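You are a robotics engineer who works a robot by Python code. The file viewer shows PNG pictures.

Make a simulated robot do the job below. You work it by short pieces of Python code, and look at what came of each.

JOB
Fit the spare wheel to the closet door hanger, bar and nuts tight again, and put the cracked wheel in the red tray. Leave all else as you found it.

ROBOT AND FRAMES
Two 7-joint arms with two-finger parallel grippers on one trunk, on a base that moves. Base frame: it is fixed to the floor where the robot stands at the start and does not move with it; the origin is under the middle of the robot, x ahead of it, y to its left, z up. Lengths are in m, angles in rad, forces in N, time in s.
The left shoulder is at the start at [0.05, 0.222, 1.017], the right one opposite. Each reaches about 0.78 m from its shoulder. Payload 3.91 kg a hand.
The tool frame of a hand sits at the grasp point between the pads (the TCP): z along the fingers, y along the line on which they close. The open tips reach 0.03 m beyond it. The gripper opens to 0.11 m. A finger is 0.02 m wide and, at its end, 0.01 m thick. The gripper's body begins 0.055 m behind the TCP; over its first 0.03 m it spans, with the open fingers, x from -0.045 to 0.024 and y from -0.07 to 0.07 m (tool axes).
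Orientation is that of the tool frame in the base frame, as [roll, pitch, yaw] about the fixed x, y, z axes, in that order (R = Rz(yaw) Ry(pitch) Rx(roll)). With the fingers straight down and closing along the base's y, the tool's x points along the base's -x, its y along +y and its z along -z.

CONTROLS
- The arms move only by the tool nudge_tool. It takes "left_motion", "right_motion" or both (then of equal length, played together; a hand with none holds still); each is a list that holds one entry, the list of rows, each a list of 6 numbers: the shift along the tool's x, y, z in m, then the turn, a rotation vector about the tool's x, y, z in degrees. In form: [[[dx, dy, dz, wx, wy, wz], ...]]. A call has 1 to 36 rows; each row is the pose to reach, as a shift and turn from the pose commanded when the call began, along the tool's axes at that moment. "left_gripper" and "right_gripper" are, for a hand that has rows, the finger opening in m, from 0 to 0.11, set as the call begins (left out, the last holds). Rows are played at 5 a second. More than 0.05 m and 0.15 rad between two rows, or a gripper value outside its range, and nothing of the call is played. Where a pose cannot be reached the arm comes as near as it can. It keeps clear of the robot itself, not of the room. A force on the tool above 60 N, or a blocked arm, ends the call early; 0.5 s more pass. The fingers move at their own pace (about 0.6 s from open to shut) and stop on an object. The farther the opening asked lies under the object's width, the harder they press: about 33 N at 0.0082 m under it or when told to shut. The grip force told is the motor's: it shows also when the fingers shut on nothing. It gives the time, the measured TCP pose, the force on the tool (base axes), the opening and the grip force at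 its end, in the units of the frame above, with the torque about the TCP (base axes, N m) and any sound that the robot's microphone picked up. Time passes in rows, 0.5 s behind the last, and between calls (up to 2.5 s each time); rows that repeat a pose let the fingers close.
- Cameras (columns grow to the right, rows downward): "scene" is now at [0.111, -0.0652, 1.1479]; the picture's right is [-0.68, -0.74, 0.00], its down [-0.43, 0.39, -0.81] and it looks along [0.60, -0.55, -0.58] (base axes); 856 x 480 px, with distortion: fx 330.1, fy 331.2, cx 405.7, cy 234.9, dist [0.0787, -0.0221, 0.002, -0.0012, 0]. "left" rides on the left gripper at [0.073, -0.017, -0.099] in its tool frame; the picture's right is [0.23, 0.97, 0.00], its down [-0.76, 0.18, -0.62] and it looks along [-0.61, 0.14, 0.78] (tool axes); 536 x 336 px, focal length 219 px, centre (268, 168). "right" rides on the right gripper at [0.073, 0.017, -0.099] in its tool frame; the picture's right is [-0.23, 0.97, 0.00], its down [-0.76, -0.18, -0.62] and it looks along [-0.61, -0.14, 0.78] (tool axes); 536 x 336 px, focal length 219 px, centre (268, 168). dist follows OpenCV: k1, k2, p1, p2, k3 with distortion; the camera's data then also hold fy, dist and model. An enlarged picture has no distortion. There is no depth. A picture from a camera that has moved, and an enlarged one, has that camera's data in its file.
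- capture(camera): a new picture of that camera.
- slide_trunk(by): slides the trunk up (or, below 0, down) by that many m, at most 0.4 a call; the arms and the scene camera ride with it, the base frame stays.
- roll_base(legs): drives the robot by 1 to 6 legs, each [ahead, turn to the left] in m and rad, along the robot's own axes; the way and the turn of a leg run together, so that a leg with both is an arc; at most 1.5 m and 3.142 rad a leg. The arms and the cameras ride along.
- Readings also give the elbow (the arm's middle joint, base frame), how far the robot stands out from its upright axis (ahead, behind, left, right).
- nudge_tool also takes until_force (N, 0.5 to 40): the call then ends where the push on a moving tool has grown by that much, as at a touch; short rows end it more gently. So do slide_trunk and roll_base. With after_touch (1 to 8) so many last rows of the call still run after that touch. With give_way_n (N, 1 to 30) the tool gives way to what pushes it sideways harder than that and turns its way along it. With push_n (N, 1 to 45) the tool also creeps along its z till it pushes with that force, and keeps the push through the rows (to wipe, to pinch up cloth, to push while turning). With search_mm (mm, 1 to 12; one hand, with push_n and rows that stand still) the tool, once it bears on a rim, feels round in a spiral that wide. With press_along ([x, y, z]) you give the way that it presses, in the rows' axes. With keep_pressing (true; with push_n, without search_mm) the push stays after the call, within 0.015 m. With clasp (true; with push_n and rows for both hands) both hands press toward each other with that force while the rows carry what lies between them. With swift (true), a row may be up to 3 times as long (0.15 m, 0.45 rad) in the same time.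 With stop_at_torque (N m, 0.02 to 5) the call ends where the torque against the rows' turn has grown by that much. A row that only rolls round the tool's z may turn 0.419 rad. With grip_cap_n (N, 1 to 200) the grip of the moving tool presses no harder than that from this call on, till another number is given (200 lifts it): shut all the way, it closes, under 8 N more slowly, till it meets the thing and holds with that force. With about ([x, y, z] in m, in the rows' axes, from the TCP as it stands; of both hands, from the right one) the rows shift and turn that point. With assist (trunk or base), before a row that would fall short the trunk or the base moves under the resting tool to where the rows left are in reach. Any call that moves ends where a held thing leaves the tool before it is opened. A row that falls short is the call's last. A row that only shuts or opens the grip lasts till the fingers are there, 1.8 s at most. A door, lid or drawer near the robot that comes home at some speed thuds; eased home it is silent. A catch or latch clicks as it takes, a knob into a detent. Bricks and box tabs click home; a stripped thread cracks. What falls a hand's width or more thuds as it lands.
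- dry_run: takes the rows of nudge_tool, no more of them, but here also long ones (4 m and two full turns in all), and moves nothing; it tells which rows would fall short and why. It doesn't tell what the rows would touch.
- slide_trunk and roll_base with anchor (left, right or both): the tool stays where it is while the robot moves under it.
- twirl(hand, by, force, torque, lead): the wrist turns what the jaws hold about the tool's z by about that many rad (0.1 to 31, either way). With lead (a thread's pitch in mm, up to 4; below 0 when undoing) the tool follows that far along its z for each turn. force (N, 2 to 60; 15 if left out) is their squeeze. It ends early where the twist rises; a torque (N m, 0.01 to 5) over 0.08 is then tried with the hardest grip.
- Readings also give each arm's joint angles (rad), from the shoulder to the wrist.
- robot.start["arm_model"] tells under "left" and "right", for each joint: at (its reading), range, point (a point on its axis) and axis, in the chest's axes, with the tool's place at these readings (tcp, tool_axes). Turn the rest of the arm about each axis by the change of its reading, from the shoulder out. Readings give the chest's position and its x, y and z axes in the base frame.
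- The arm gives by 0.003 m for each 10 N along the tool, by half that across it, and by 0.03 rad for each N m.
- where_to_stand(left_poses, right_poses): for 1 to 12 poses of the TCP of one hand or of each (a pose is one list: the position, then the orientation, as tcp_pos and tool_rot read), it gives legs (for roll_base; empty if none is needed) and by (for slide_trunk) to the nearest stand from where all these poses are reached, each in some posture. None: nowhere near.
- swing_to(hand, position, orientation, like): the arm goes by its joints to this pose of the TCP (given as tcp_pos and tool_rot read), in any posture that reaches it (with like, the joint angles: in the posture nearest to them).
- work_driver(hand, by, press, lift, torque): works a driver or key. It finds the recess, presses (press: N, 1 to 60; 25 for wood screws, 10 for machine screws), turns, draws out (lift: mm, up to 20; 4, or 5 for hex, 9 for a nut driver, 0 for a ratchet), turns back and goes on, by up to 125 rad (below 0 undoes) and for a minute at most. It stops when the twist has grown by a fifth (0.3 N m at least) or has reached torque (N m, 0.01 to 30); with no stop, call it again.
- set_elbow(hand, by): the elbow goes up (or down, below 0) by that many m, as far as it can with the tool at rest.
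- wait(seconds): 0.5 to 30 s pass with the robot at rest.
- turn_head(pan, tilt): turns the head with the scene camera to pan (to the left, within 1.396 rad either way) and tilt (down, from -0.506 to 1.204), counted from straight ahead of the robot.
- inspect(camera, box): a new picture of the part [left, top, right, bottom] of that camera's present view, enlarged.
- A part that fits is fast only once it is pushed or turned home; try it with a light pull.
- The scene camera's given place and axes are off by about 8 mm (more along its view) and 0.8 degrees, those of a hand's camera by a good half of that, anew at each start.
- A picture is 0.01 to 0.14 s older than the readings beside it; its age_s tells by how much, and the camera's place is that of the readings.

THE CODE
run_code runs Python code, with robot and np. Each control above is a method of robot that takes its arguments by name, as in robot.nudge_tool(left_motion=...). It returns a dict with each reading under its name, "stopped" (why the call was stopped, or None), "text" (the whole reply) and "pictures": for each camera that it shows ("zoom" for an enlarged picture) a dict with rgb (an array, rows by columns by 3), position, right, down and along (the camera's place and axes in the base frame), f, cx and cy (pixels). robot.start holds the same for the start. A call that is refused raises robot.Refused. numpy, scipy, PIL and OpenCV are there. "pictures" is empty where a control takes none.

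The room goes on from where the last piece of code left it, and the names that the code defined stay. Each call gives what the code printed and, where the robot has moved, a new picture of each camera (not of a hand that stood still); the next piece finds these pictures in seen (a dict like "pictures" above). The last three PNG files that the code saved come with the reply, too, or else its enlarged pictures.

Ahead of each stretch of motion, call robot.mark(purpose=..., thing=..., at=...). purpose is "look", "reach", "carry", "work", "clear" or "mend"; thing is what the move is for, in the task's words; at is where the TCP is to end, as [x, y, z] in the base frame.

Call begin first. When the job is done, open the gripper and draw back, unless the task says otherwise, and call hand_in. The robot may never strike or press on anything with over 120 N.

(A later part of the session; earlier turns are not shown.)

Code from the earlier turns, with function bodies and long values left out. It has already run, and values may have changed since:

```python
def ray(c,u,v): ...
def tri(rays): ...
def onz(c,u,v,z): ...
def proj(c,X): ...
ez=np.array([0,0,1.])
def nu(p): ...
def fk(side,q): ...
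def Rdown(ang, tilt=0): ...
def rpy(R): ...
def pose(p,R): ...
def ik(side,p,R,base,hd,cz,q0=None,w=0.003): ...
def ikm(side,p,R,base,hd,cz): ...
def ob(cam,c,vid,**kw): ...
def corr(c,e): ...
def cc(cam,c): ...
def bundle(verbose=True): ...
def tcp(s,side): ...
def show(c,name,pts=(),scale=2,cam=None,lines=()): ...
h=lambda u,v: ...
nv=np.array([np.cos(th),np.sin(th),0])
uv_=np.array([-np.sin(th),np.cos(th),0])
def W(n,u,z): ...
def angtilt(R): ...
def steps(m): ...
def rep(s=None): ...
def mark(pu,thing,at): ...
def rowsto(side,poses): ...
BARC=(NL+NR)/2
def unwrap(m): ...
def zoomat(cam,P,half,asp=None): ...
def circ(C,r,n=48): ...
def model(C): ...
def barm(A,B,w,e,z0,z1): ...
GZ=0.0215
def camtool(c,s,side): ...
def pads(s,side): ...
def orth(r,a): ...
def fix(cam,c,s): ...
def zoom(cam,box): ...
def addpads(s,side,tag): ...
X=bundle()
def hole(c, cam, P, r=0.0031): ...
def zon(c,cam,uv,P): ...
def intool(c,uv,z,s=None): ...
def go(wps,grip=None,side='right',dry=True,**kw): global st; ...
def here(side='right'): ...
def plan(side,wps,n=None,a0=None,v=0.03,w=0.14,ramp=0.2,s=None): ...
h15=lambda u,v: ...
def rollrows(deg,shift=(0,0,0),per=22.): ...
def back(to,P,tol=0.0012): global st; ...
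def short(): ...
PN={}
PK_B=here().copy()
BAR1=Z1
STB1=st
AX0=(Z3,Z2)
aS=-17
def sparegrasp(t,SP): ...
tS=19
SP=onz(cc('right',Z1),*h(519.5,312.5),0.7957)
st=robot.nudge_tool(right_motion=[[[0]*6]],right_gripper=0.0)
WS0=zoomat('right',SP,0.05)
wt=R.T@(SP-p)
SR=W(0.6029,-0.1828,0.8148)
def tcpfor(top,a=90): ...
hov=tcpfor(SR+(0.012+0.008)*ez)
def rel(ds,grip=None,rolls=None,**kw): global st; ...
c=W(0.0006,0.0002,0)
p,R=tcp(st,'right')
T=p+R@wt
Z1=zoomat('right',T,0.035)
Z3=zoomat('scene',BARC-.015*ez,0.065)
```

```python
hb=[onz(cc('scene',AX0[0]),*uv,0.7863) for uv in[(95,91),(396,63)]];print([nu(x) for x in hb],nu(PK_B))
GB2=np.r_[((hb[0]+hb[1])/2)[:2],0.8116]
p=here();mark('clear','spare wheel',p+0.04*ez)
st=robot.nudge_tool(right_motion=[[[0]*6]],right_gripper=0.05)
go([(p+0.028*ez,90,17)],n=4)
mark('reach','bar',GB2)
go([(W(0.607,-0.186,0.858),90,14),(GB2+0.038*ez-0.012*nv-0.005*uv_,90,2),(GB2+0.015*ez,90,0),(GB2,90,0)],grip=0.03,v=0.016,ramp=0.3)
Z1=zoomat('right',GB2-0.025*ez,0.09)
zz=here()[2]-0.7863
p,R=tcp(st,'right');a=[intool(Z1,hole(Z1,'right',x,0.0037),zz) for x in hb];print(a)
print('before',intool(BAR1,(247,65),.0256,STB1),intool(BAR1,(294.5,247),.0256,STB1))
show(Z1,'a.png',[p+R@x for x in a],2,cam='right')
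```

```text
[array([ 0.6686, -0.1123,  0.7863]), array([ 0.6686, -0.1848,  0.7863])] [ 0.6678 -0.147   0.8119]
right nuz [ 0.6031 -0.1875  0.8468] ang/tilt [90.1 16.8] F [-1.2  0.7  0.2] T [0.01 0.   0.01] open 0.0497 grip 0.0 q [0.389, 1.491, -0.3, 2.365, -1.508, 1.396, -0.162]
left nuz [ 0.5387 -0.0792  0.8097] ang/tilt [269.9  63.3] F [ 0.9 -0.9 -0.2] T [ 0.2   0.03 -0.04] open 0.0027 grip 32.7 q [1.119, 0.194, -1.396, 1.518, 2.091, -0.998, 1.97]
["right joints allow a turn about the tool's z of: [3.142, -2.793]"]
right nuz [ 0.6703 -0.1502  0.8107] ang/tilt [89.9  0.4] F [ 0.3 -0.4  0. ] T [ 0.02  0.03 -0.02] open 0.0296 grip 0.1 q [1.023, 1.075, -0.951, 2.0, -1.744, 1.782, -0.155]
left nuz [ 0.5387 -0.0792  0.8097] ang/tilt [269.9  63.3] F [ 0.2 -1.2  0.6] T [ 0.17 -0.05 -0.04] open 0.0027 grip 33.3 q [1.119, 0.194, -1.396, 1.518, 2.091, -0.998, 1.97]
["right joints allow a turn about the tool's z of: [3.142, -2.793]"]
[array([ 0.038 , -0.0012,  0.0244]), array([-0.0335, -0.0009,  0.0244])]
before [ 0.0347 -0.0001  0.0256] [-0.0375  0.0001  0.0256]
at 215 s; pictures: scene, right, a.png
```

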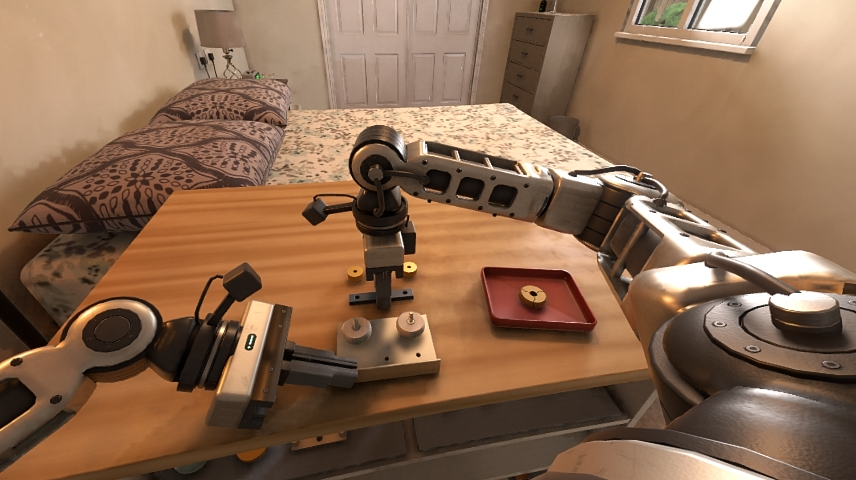

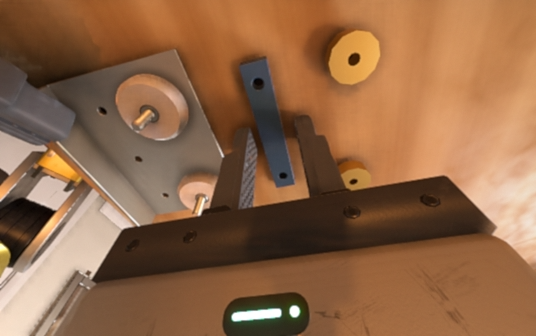

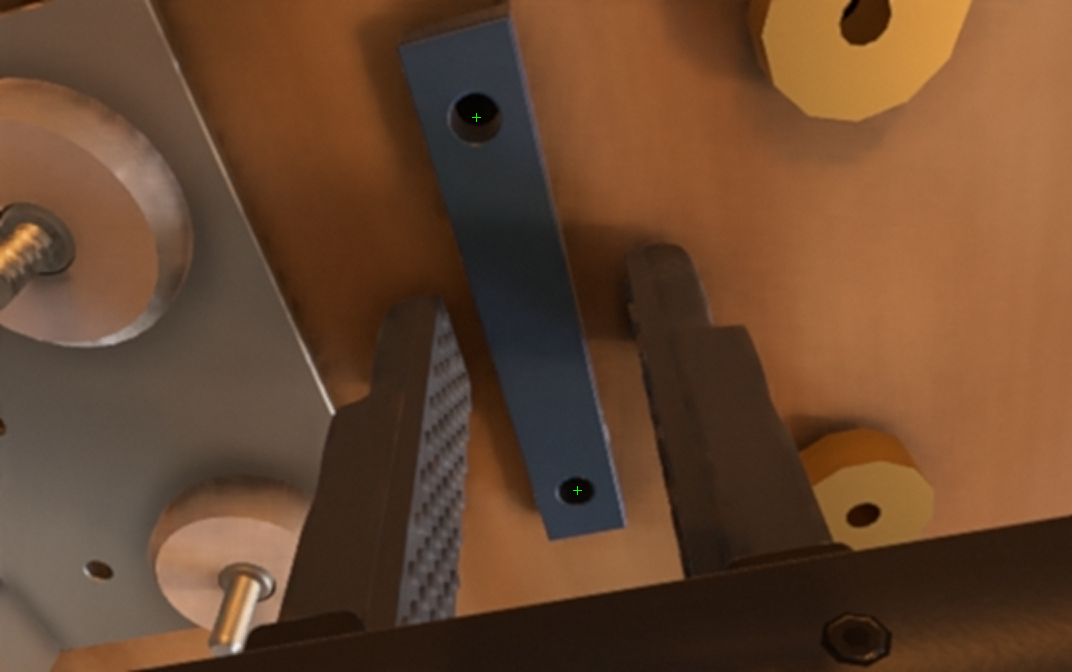

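```python
print('elbow',nu(np.array(st['right_elbow'])))
st=robot.nudge_tool(right_motion=[[[0.002,-0.001,-0.0004,0,0,0]]*3],right_gripper=0.0);rep()
assert 0.012<st['right_opening']<0.018
Z1=zoomat('right',GB2-0.025*ez,0.09);uvb=[hole(Z1,'right',x,0.0037) for x in hb]
for zz in(0.0245,0.025,0.0255,0.026):
    a=[intool(Z1,x,zz) for x in uvb];print(zz,a,np.linalg.norm(a[0]-a[1]))
bh=[intool(Z1,x,0.0253) for x in uvb];bc=(bh[0]+bh[1])/2
SL=W(0.6034,-0.1107,0.8148);SC=(SL+SR)/2
aB=89.6;hov=SC+(0.0062+0.004)*ez-Rdown(aB,0)@bc
p=here();mark('carry','bar',hov-0.018*ez)
go([(p+0.022*ez-0.002*nv,90,0.2),(hov+0.010*ez+0.03*nv,aB,0.2),(hov,aB,0.2)],v=0.014,ramp=0.3)
p,R=tcp(st,'right');BH=[p+R@x for x in bh];print([nu(x) for x in BH])
Z1=zoomat('right',SC,0.085);Z3=zoomat('scene',SC,0.06);Z2=zoomat('left',SC+0.008*uv_,0.075)
print('elbow',nu(np.array(st['right_elbow'])))
show(Z1,'a.png',BH+[SL,SR],2,cam='right');show(Z3,'b.png',BH+[SL,SR],1.5,cam='scene');show(Z2,'c.png',BH+[SL,SR],2,cam='left')
```

```text
elbow [ 0.61   -0.4249  0.9462]
right nuz [ 0.6694 -0.1486  0.8129] ang/tilt [89.9  0.4] F [-0.1 -0.   0. ] T [0.01 0.01 0.  ] open 0.0146 grip 33.2 q [1.023, 1.07, -0.953, 2.004, -1.745, 1.784, -0.148]
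left nuz [ 0.5387 -0.0792  0.8098] ang/tilt [269.9  63.2] F [ 0.2  1.3 -0.2] T [-0.1   0.08  0.04] open 0.0027 grip 32.6 q [1.119, 0.194, -1.396, 1.518, 2.091, -0.998, 1.972]
['left_mean force: [0.24, -0.17, -0.35]', 'right_mean force: [0.0, -0.17, -0.01]', "right joints allow a turn about the tool's z of: [3.142, -2.793]"]
0.0245 [array([0.0378, 0.0006, 0.0245]), array([-0.0339,  0.    ,  0.0245])] 0.07172192767258197
0.025 [array([0.0377, 0.0006, 0.025 ]), array([-0.0343, -0.    ,  0.025 ])] 0.07200037879690895
0.0255 [array([0.0375, 0.0005, 0.0255]), array([-0.0348, -0.0001,  0.0255])] 0.07227882992123591
0.026 [array([0.0374, 0.0005, 0.026 ]), array([-0.0352, -0.0002,  0.026 ])] 0.07255728104556289
right nuz [ 0.6008 -0.1469  0.8504] ang/tilt [89.3 -0.1] F [ 0.5 -0.4 -0.1] T [-0.03  0.02  0.  ] open 0.0146 grip 33.0 q [1.213, 1.103, -1.063, 2.241, -1.585, 1.815, 0.122]
left nuz [ 0.5387 -0.0792  0.8097] ang/tilt [269.9  63.3] F [-0.2 -0.7  0.4] T [-0.12 -0.02 -0.02] open 0.0027 grip 33.3 q [1.122, 0.194, -1.395, 1.52, 2.091, -0.998, 1.976]
["right joints allow a turn about the tool's z of: [2.793, -3.142]"]
[array([ 0.6018, -0.1094,  0.8251]), array([ 0.6003, -0.1815,  0.8251])]
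elbow [ 0.6136 -0.4251  0.9675]
at 218 s; pictures: scene, right, a.png, b.png, c.png
```

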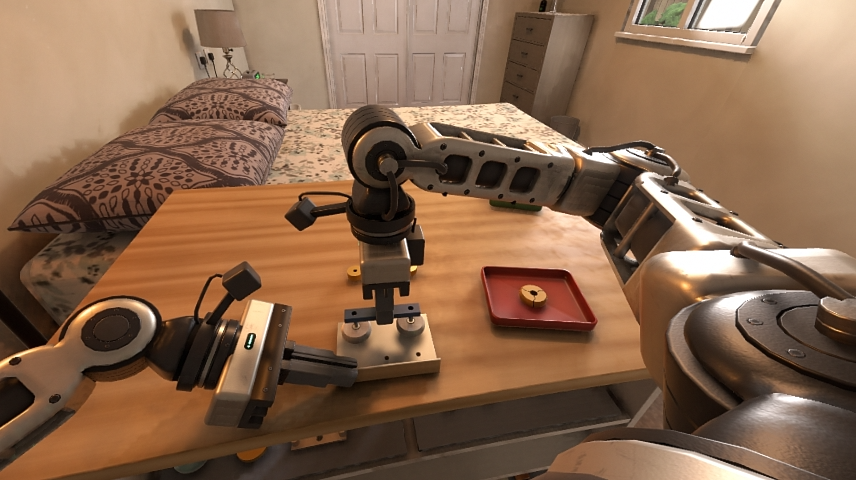

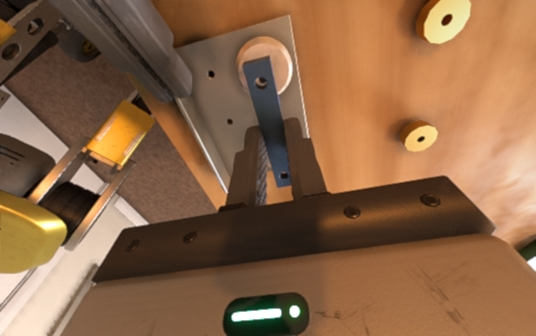

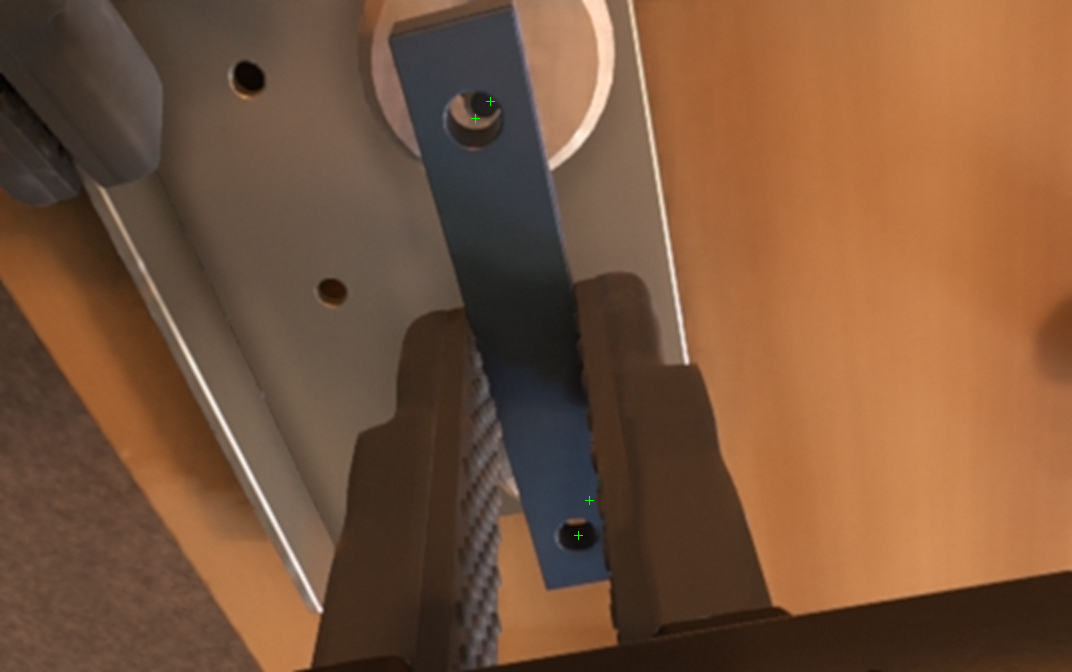

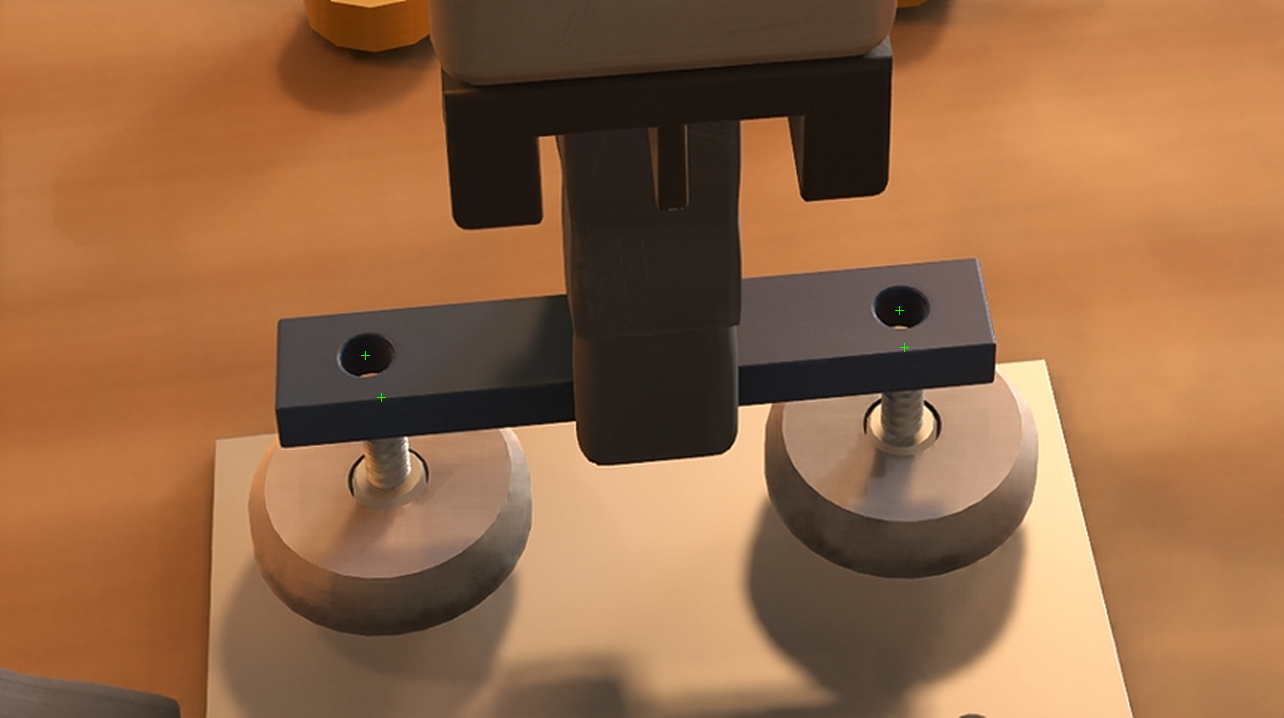

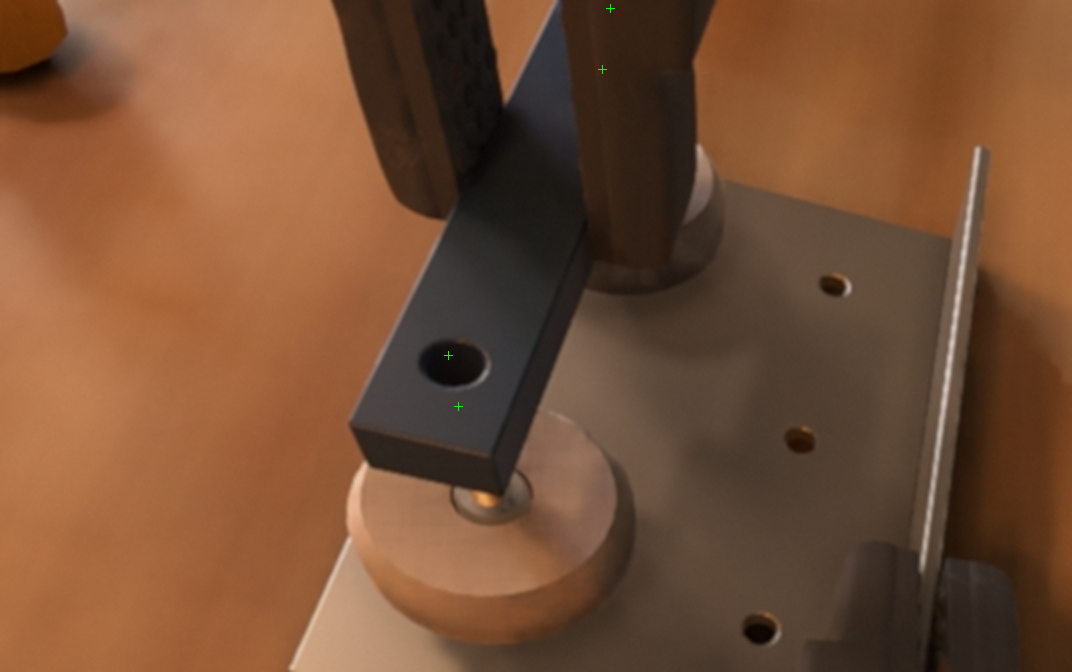

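```python
cr=cc('right',Z1);cs=cc('scene',Z3);cl=cc('left',Z2)
H,e=tri([ray(cs,*h15(367,355)),ray(cl,*h(455,363)),ray(cr,*h(473,121))]);print('hole L',nu(H),e)
zb=H[2]
print('right cam: hole',nu(onz(cr,*h(473,121),zb)),nu(onz(cr,*h(577,535),zb)),'stud',nu(onz(cr,*h(485,103),.8148)),'h1',nu(onz(cr,*h(247,79),.7823)),'h2',nu(onz(cr,*h(332,292),.7823)),'edge',nu(onz(cr,*h(634,0),.7823)),nu(onz(cr,*h(688,362),.7823)))
print('scene: holes',nu(onz(cs,*h15(367,355),zb)),nu(onz(cs,*h15(902,307),zb)),'studs',nu(onz(cs,*h15(388.5,472),.8005)),nu(onz(cs,*h15(902,420),.8005)))
print('left: hole',nu(onz(cl,*h(455,363),zb)),'stud',nu(onz(cl,*h(489,489),.8005)))
```

```text
hole L [ 0.6015 -0.1095  0.8246] [0.00049846681427495, 0.0005767965634616933, 0.0002447741011394222]
right cam: hole [ 0.6014 -0.1098  0.8246] [ 0.6001 -0.182   0.8246] stud [ 0.6027 -0.1108  0.8148] h1 [ 0.5625 -0.1065  0.7823] h2 [ 0.5625 -0.1466  0.7823] edge [ 0.6269 -0.1107  0.7823] [ 0.6263 -0.179   0.7823]
scene: holes [ 0.6022 -0.1096  0.8246] [ 0.6013 -0.182   0.8246] studs [ 0.6023 -0.1107  0.8005] [ 0.6021 -0.1827  0.8005]
left: hole [ 0.601  -0.1089  0.8246] stud [ 0.602  -0.1091  0.8005]
at 218 s; pictures: none, as the robot has not moved
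```

```python
c=W(0.0014,-0.0009,0);zs=(0.001,0.0025,0.0045,0.007,0.010,0.0135,0.016,0.018,0.0195,0.021)
rel([c-z*ez for z in zs],rolls=[-0.6]*len(zs),until_force=4)
p,R=tcp(st,'right');BH=[p+R@x for x in bh];print([nu(x) for x in BH])
Z1=zoomat('right',SC,0.085);Z3=zoomat('scene',SC-.01*ez,0.06);Z2=zoomat('left',SC+0.008*uv_-.01*ez,0.075)
bm=barm(SL,SR,.008,.012,-.0081,-.0143)
show(Z1,'a.png',[],2,cam='right');show(Z3,'b.png',[SL,SR],1.5,cam='scene',lines=bm);show(Z2,'c.png',[SL,SR],2,cam='left')
```

```text
STOPPED: stopped in row 10 (right hand): the force on the tool changed by as much as was asked; the commanded pose now lies on the row's line, as far along as the tool got
right nuz [ 0.6027 -0.1469  0.8329] ang/tilt [90.  0.] F [-0.2 -0.1 -0.7] T [ 0.03 -0.02  0.02] open 0.0146 grip 32.5 q [1.171, 1.114, -1.086, 2.241, -1.634, 1.775, 0.096]
left nuz [ 0.5387 -0.0792  0.8097] ang/tilt [269.8  63.3] F [-0.4  0.7  1. ] T [-0.07  0.08  0.02] open 0.0027 grip 33.1 q [1.122, 0.194, -1.395, 1.52, 2.091, -0.998, 1.976]
["right joints allow a turn about the tool's z of: [2.793, -2.967]", "stopped in row 10 (right hand): the force on the tool changed by as much as was asked; the commanded pose now lies on the row's line, as far along as the tool got"]
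[array([ 0.6033, -0.1093,  0.8076]), array([ 0.6027, -0.1815,  0.8076])]
at 221 s; pictures: scene, right, a.png, b.png, c.png
```

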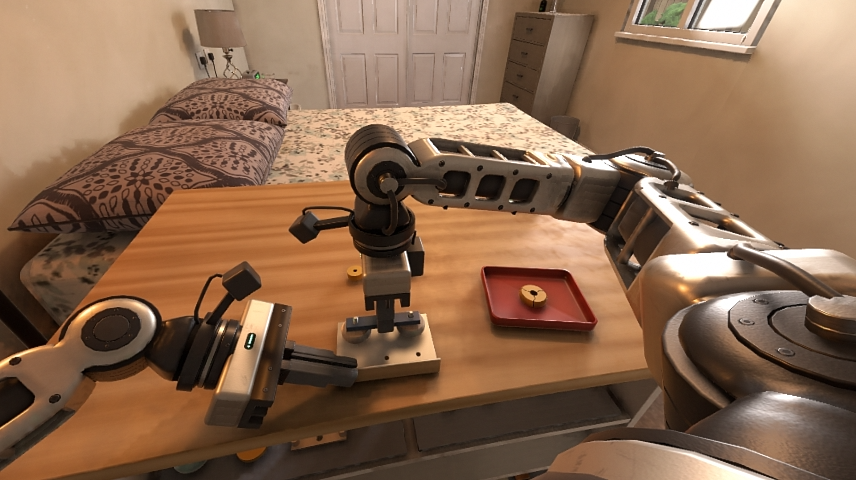

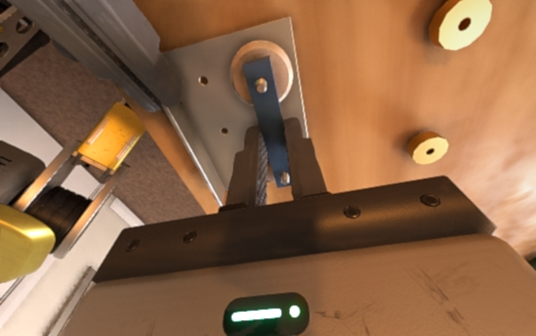

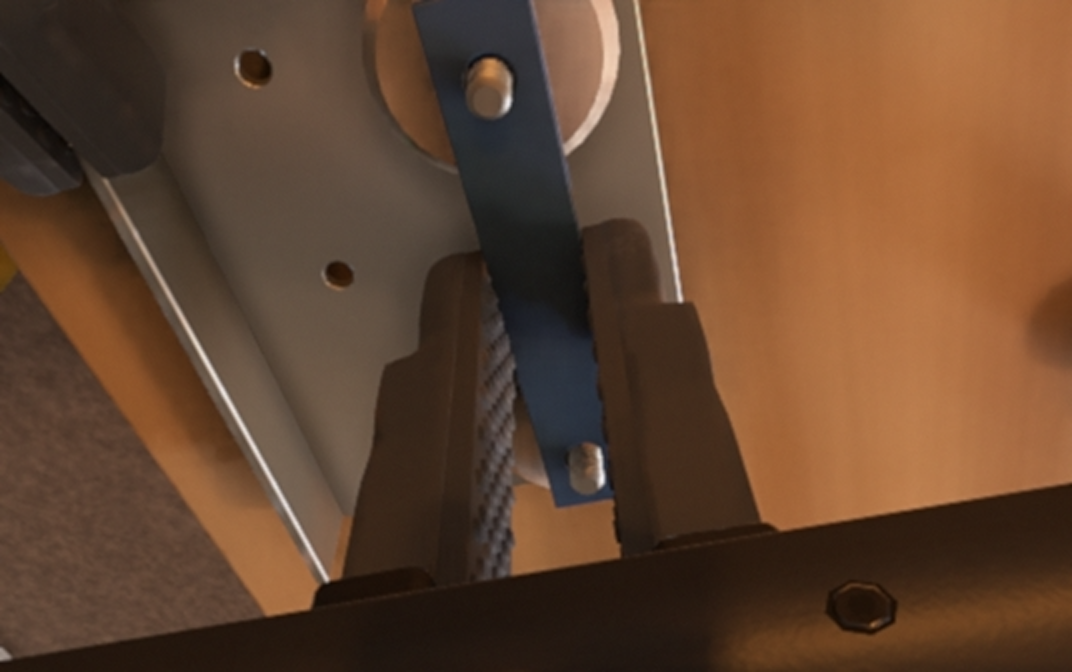

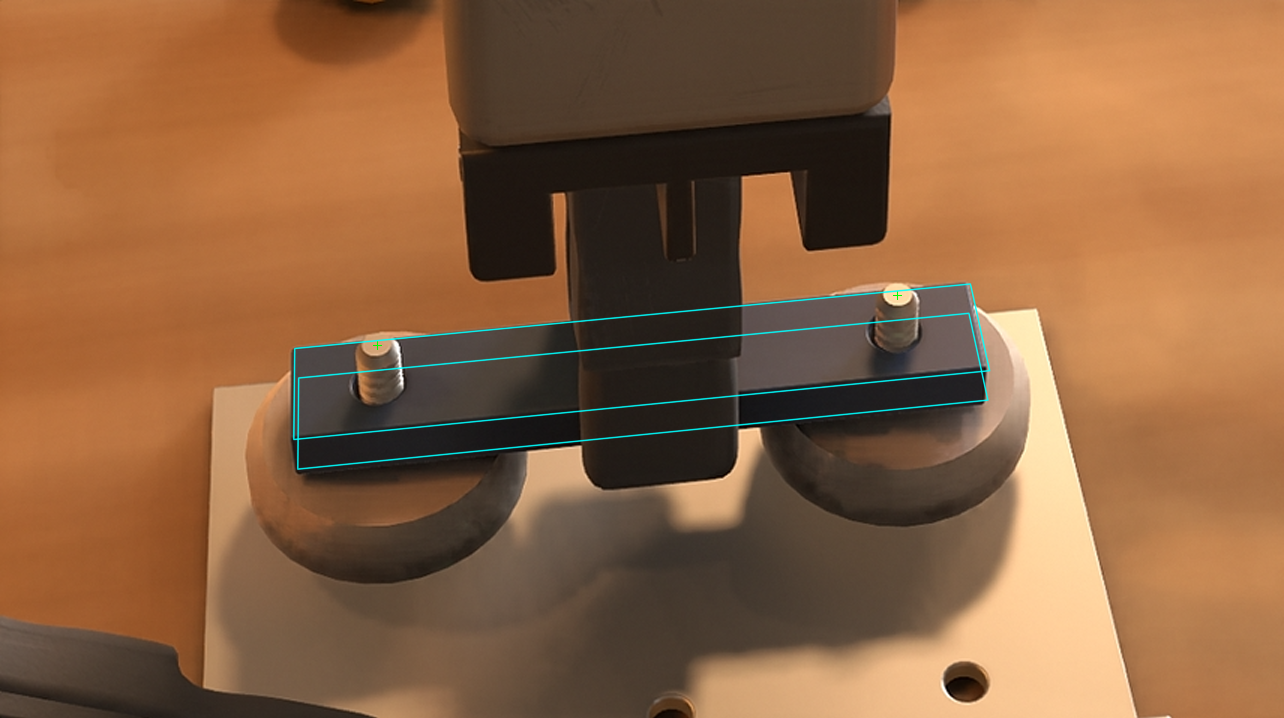

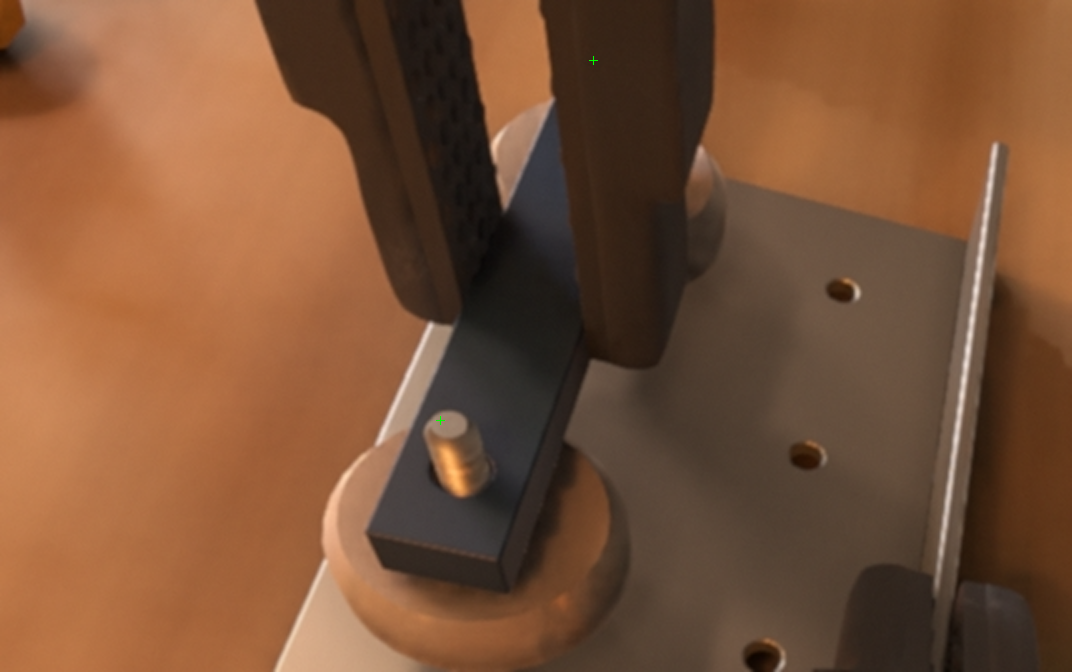

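```python
GN=PN['R']+GZ*ez
p=here();mark('clear','bar',p+0.03*ez)
st=robot.nudge_tool(right_motion=[[[0]*6]],right_gripper=0.04)
mark('reach','right nut',GN)
go([(p+0.022*ez,90,0),(W(0.68,-0.18,0.856),112,0),(GN+0.022*ez,120,0),(GN+0.004*ez,120,0)],v=0.018,ramp=0.3,a0=90)
Z1=zoomat('right',PN['R'],0.05);e=intool(Z1,hole(Z1,'right',PN['R']),here()[2]-0.7933);print(e)
Z3=zoomat('scene',SC-.01*ez,0.06);Z2=zoomat('left',SC+0.008*uv_-.01*ez,0.075)
show(Z1,'a.png',[PN['R']],2,cam='right');show(Z3,'b.png',[SL,SR],1.5,cam='scene');show(Z2,'c.png',[SL,SR],2,cam='left')
```

```text
right nuz [ 0.7198 -0.1993  0.8178] ang/tilt [120.   0.] F [-0.7  0.1  0.3] T [ 0.01 -0.03 -0.04] open 0.0399 grip 0.2 q [1.133, 1.218, -1.063, 1.868, -1.686, 1.703, -0.904]
left nuz [ 0.5387 -0.0792  0.8097] ang/tilt [269.9  63.2] F [-0.7 -0.1  0.6] T [-0.09 -0.02 -0.02] open 0.0027 grip 33.1 q [1.122, 0.194, -1.395, 1.52, 2.091, -0.998, 1.976]
["right joints allow a turn about the tool's z of: [3.84, -2.094]"]
[0.0014 0.0011 0.0245]
at 225 s; pictures: scene, right, a.png, b.png, c.png
```

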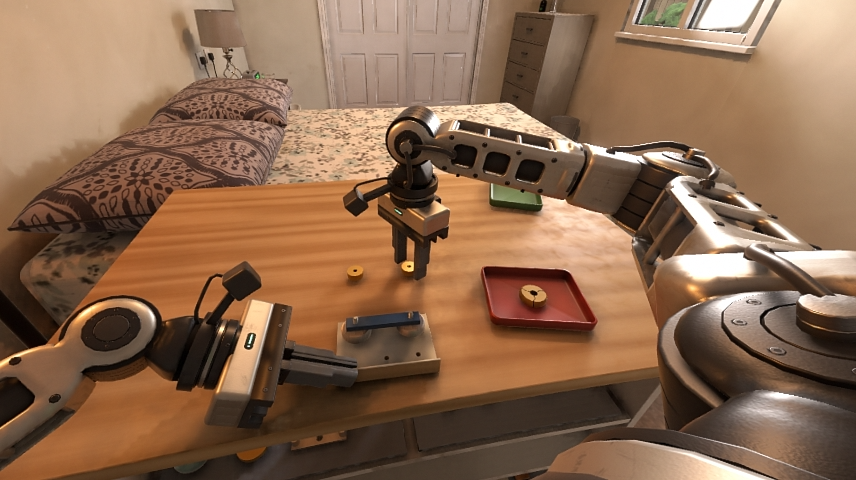

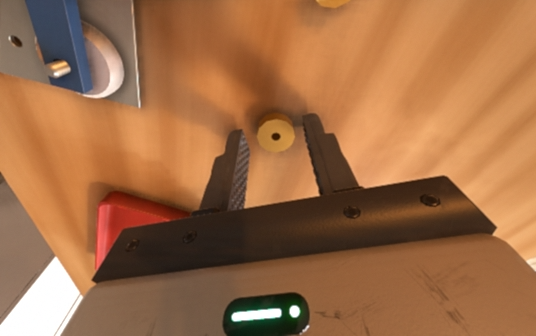

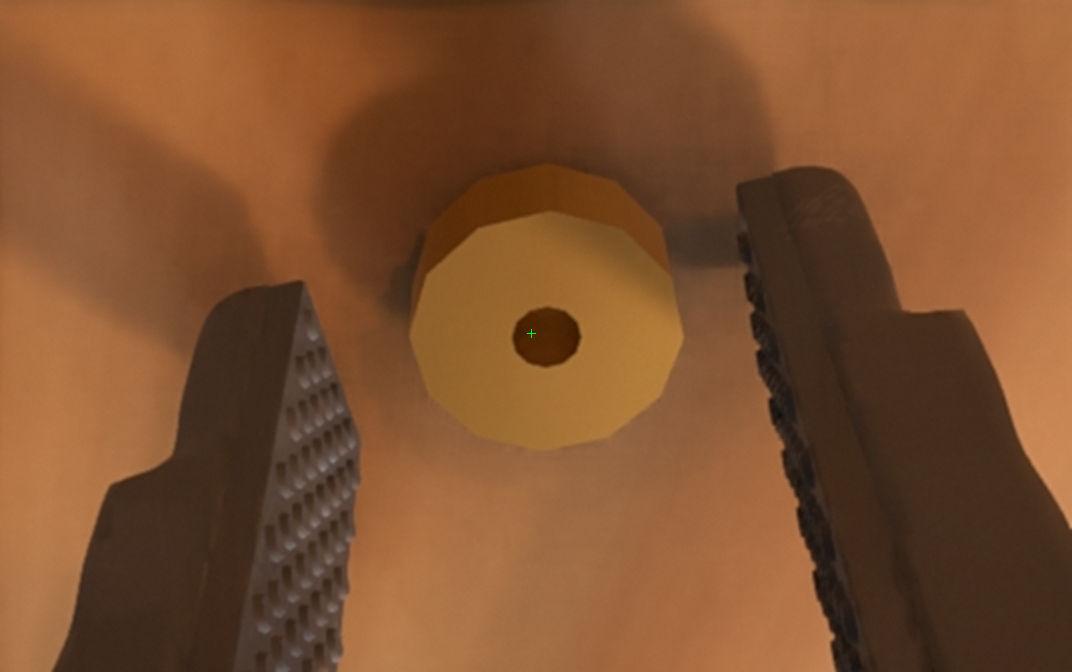

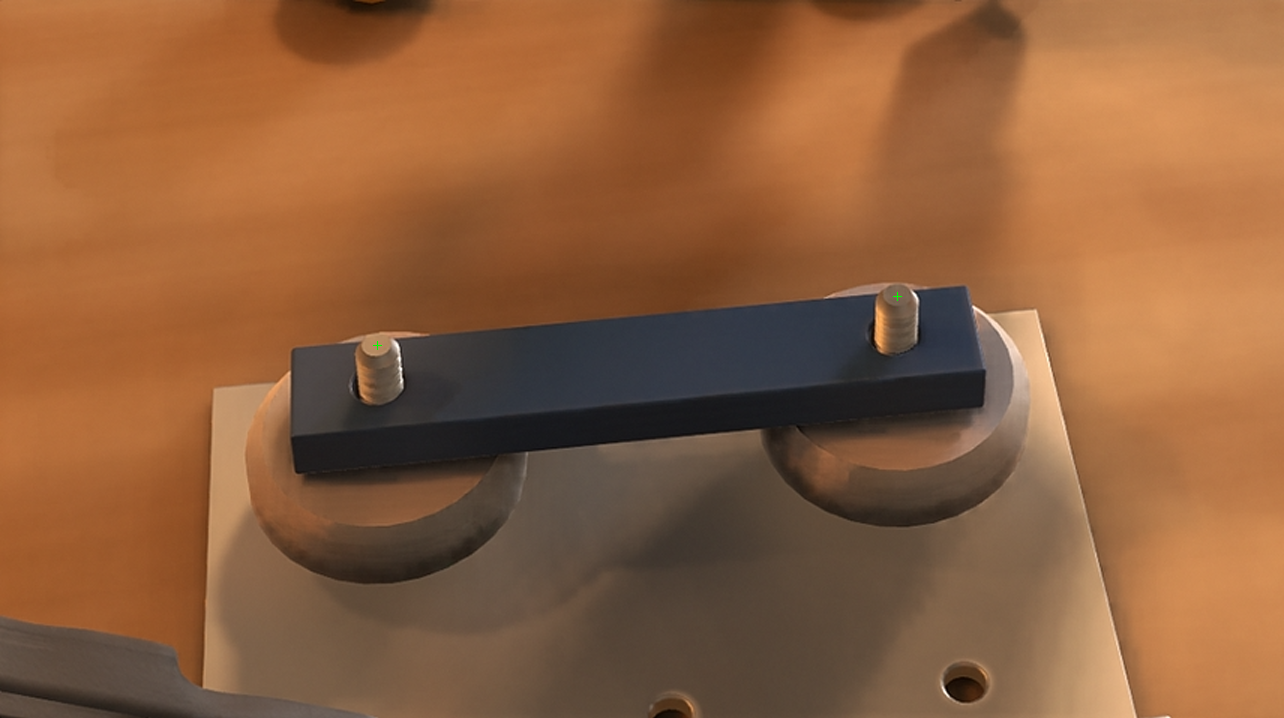

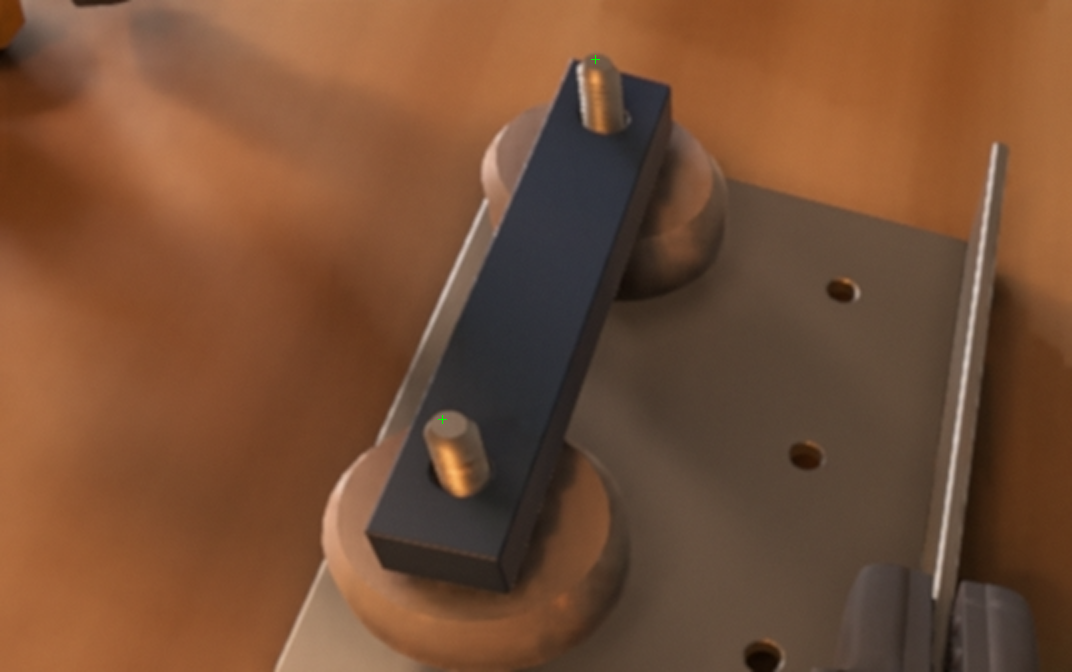

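```python
st=robot.nudge_tool(right_motion=[[[0.0013,0.0011,0.002,0,0,0],[0.0013,0.0011,0.0034,0,0,0]]])
st=robot.nudge_tool(right_motion=[[[0]*6]],right_gripper=0.0);rep()
assert 0.022<st['right_opening']<0.028
Z1=zoomat('right',PN['R'],0.05);nt=intool(Z1,hole(Z1,'right',PN['R']),0.0213);print(nt,here()[2]-.7933)
SR=W(0.6027,-0.1827,0.8148);SL=W(0.6029,-0.1106,0.8148)
hov=SR+(0.0134+0.003)*ez-Rdown(120,0)@nt
p=here();mark('carry','right nut',hov-0.007*ez)
go([(p+0.025*ez-0.004*nv,120,0),(hov+0.010*ez+0.04*nv,120,0),(hov,120,0)],v=0.017,ramp=0.3)
p,R=tcp(st,'right');T=p+R@nt;print(nu(T))
Z1=zoomat('right',SC-0.01*uv_,0.09);Z3=zoomat('scene',SR,0.04);Z2=zoomat('left',SR,0.04)
ln=[circ(T,.013),circ(T-.01*ez,.013)]
show(Z1,'a.png',[T,SL,SR],2,cam='right');show(Z3,'b.png',[T,SL,SR],1.5,cam='scene',lines=ln);show(Z2,'c.png',[T,SL,SR,SR-.008*ez],2,cam='left',lines=ln)
```

```text
right nuz [ 0.7191 -0.1966  0.8136] ang/tilt [120.  -0.] F [ 0.5 -0.4 -0.2] T [-0.06 -0.02  0.  ] open 0.0243 grip 32.7 q [1.126, 1.211, -1.066, 1.866, -1.693, 1.695, -0.899]
left nuz [ 0.5387 -0.0792  0.8098] ang/tilt [270.   63.4] F [ 0.  -0.1  0. ] T [-0.21  0.02 -0.02] open 0.0027 grip 33.1 q [1.122, 0.194, -1.395, 1.52, 2.091, -0.998, 1.976]
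['left_mean force: [-0.59, -0.02, 0.35]', 'right_mean force: [0.17, 0.24, 0.26]', "right joints allow a turn about the tool's z of: [3.84, -2.094]"]
[-0.0013  0.0001  0.0213] 0.020299999999999985
right nuz [ 0.6024 -0.1821  0.8534] ang/tilt [120.   0.] F [-0.4  0.7 -0.8] T [ 0.02  0.01 -0.01] open 0.0243 grip 33.7 q [1.164, 1.244, -1.0, 2.302, -1.546, 1.791, -0.485]
left nuz [ 0.5387 -0.0792  0.8097] ang/tilt [269.8  63.3] F [ 0.5  0.3 -0.2] T [0.08 0.03 0.02] open 0.0027 grip 32.9 q [1.122, 0.194, -1.395, 1.52, 2.091, -0.998, 1.974]
["right joints allow a turn about the tool's z of: [3.491, -2.443]"]
[ 0.6031 -0.1831  0.8321]
at 229 s; pictures: scene, right, a.png, b.png, c.png
```

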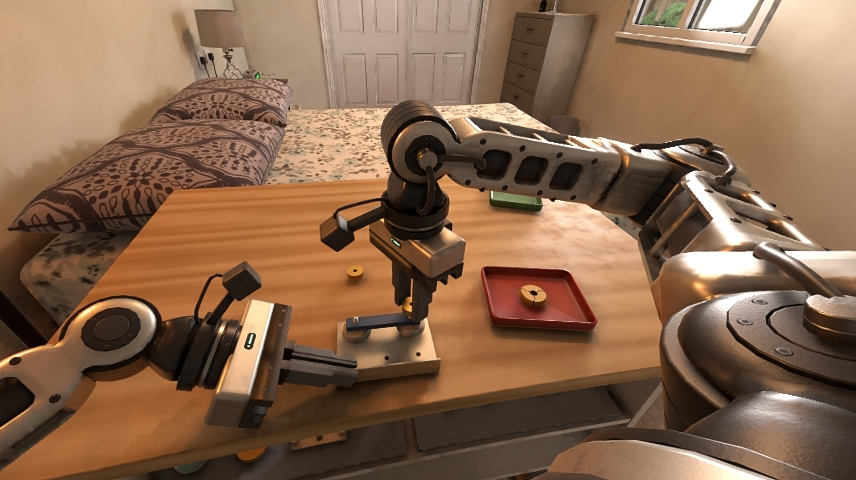

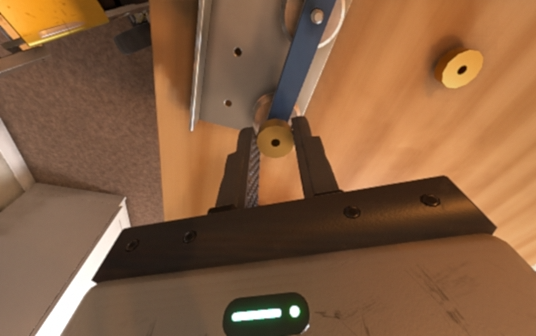

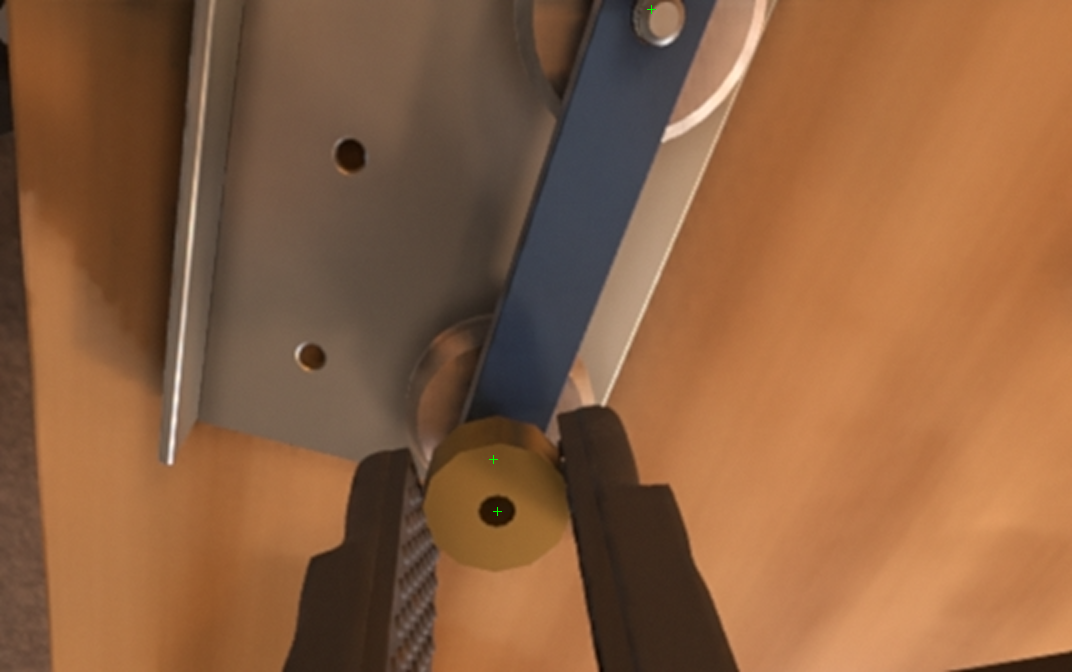

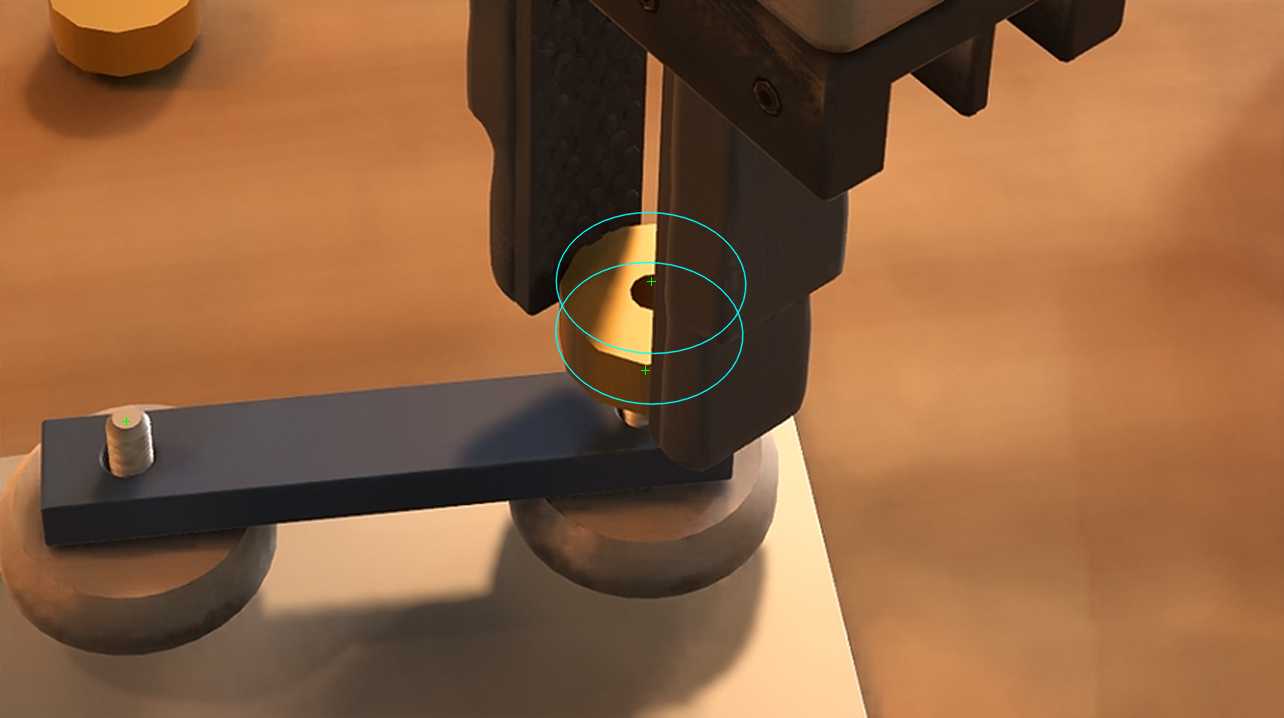

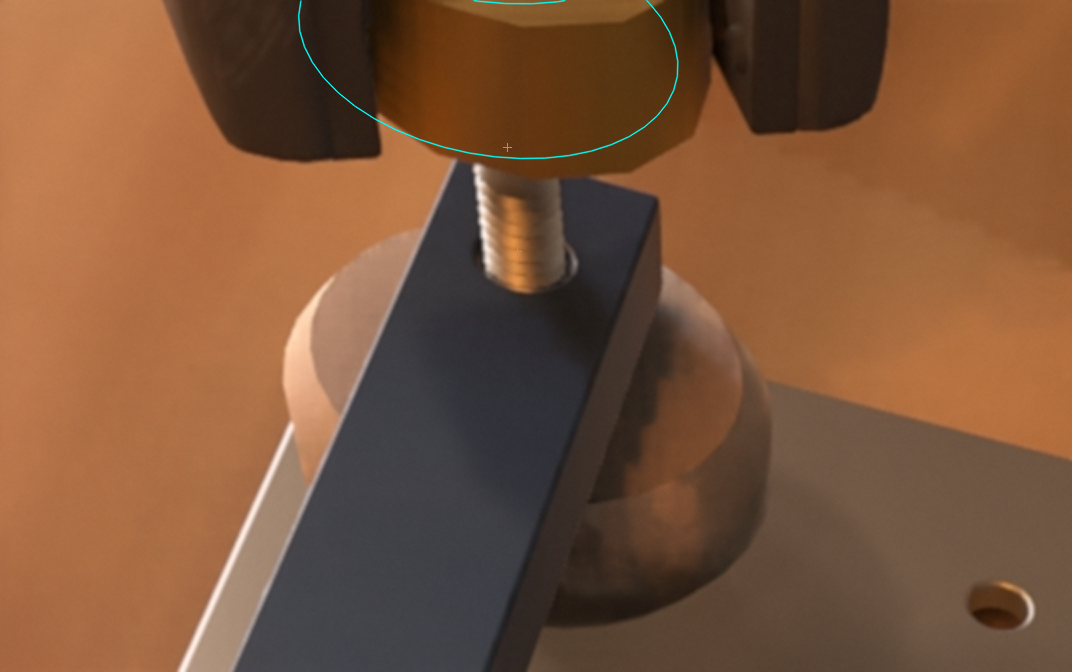

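```python
cr=cc('right',Z1)
def fit2(A,B):
    A=np.array(A)[:,:2];B=np.array(B)[:,:2];a,b=A.mean(0),B.mean(0);Hh=(A-a).T@(B-b);t=np.arctan2(Hh[0,1]-Hh[1,0],Hh[0,0]+Hh[1,1]);Rm=np.array([[np.cos(t),-np.sin(t)],[np.sin(t),np.cos(t)]])
    return (lambda P:np.r_[Rm@(P[:2]-a)+b,P[2]]),np.degrees(t),np.abs((A-a)@Rm.T+b-B).max()
f,t,e=fit2([X['nutL'],X['h2'],X['h3']],[onz(cr,*h(663,20),.8156),onz(cr,*h(349.5,155.5),.7831),onz(cr,*h(310.5,356),.7831)])
print(t,e,'correction by right cam',nu(f(X['nutR'])-T))
c=0.5*(W(0.0013,0.0008,0)+np.r_[(f(X['nutR'])-T)[:2],0]);print(nu(c))
assert np.linalg.norm(c-W(0.0013,0.0008,0))<0.0006
rel([c-z*ez for z in(0.0007,0.002,0.0035,0.005,0.0065,0.008,0.0095,0.011)],until_force=4)
p,R=tcp(st,'right');T=p+R@nt;print(nu(T))
Z3=zoomat('scene',SR,0.04);Z2=zoomat('left',SR,0.04);T0=np.r_[SR[:2],0.8241]
ln=[circ(T0,.013),circ(T0-.01*ez,.013)]
show(Z3,'b.png',[T0,SL],1.5,cam='scene',lines=ln);show(Z2,'c.png',[T0,SR-.008*ez],2,cam='left',lines=ln)
```

```text
-0.4660120022955767 0.00041943254440113265 correction by right cam [ 0.0013  0.0001 -0.0119]
[0.0013 0.0005 0.    ]
STOPPED: stopped in row 8 (right hand): the force on the tool changed by as much as was asked; the commanded pose now lies on the row's line, as far along as the tool got
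right nuz [ 0.603  -0.1815  0.8457] ang/tilt [120.  -0.] F [-0.9  0.5 -0.1] T [-0.01  0.04  0.03] open 0.0243 grip 33.5 q [1.145, 1.246, -1.011, 2.297, -1.569, 1.773, -0.494]
left nuz [ 0.5389 -0.0794  0.8097] ang/tilt [-89.9  63.3] F [ 0.8  0.9 -0.1] T [-0.14  0.1   0.07] open 0.0027 grip 33.2 q [1.122, 0.194, -1.395, 1.52, 2.091, -0.998, 1.976]
["right joints allow a turn about the tool's z of: [3.491, -2.443]", "stopped in row 8 (right hand): the force on the tool changed by as much as was asked; the commanded pose now lies on the row's line, as far along as the tool got"]
[ 0.6038 -0.1826  0.8244]
at 231 s; pictures: scene, right, b.png, c.png
```

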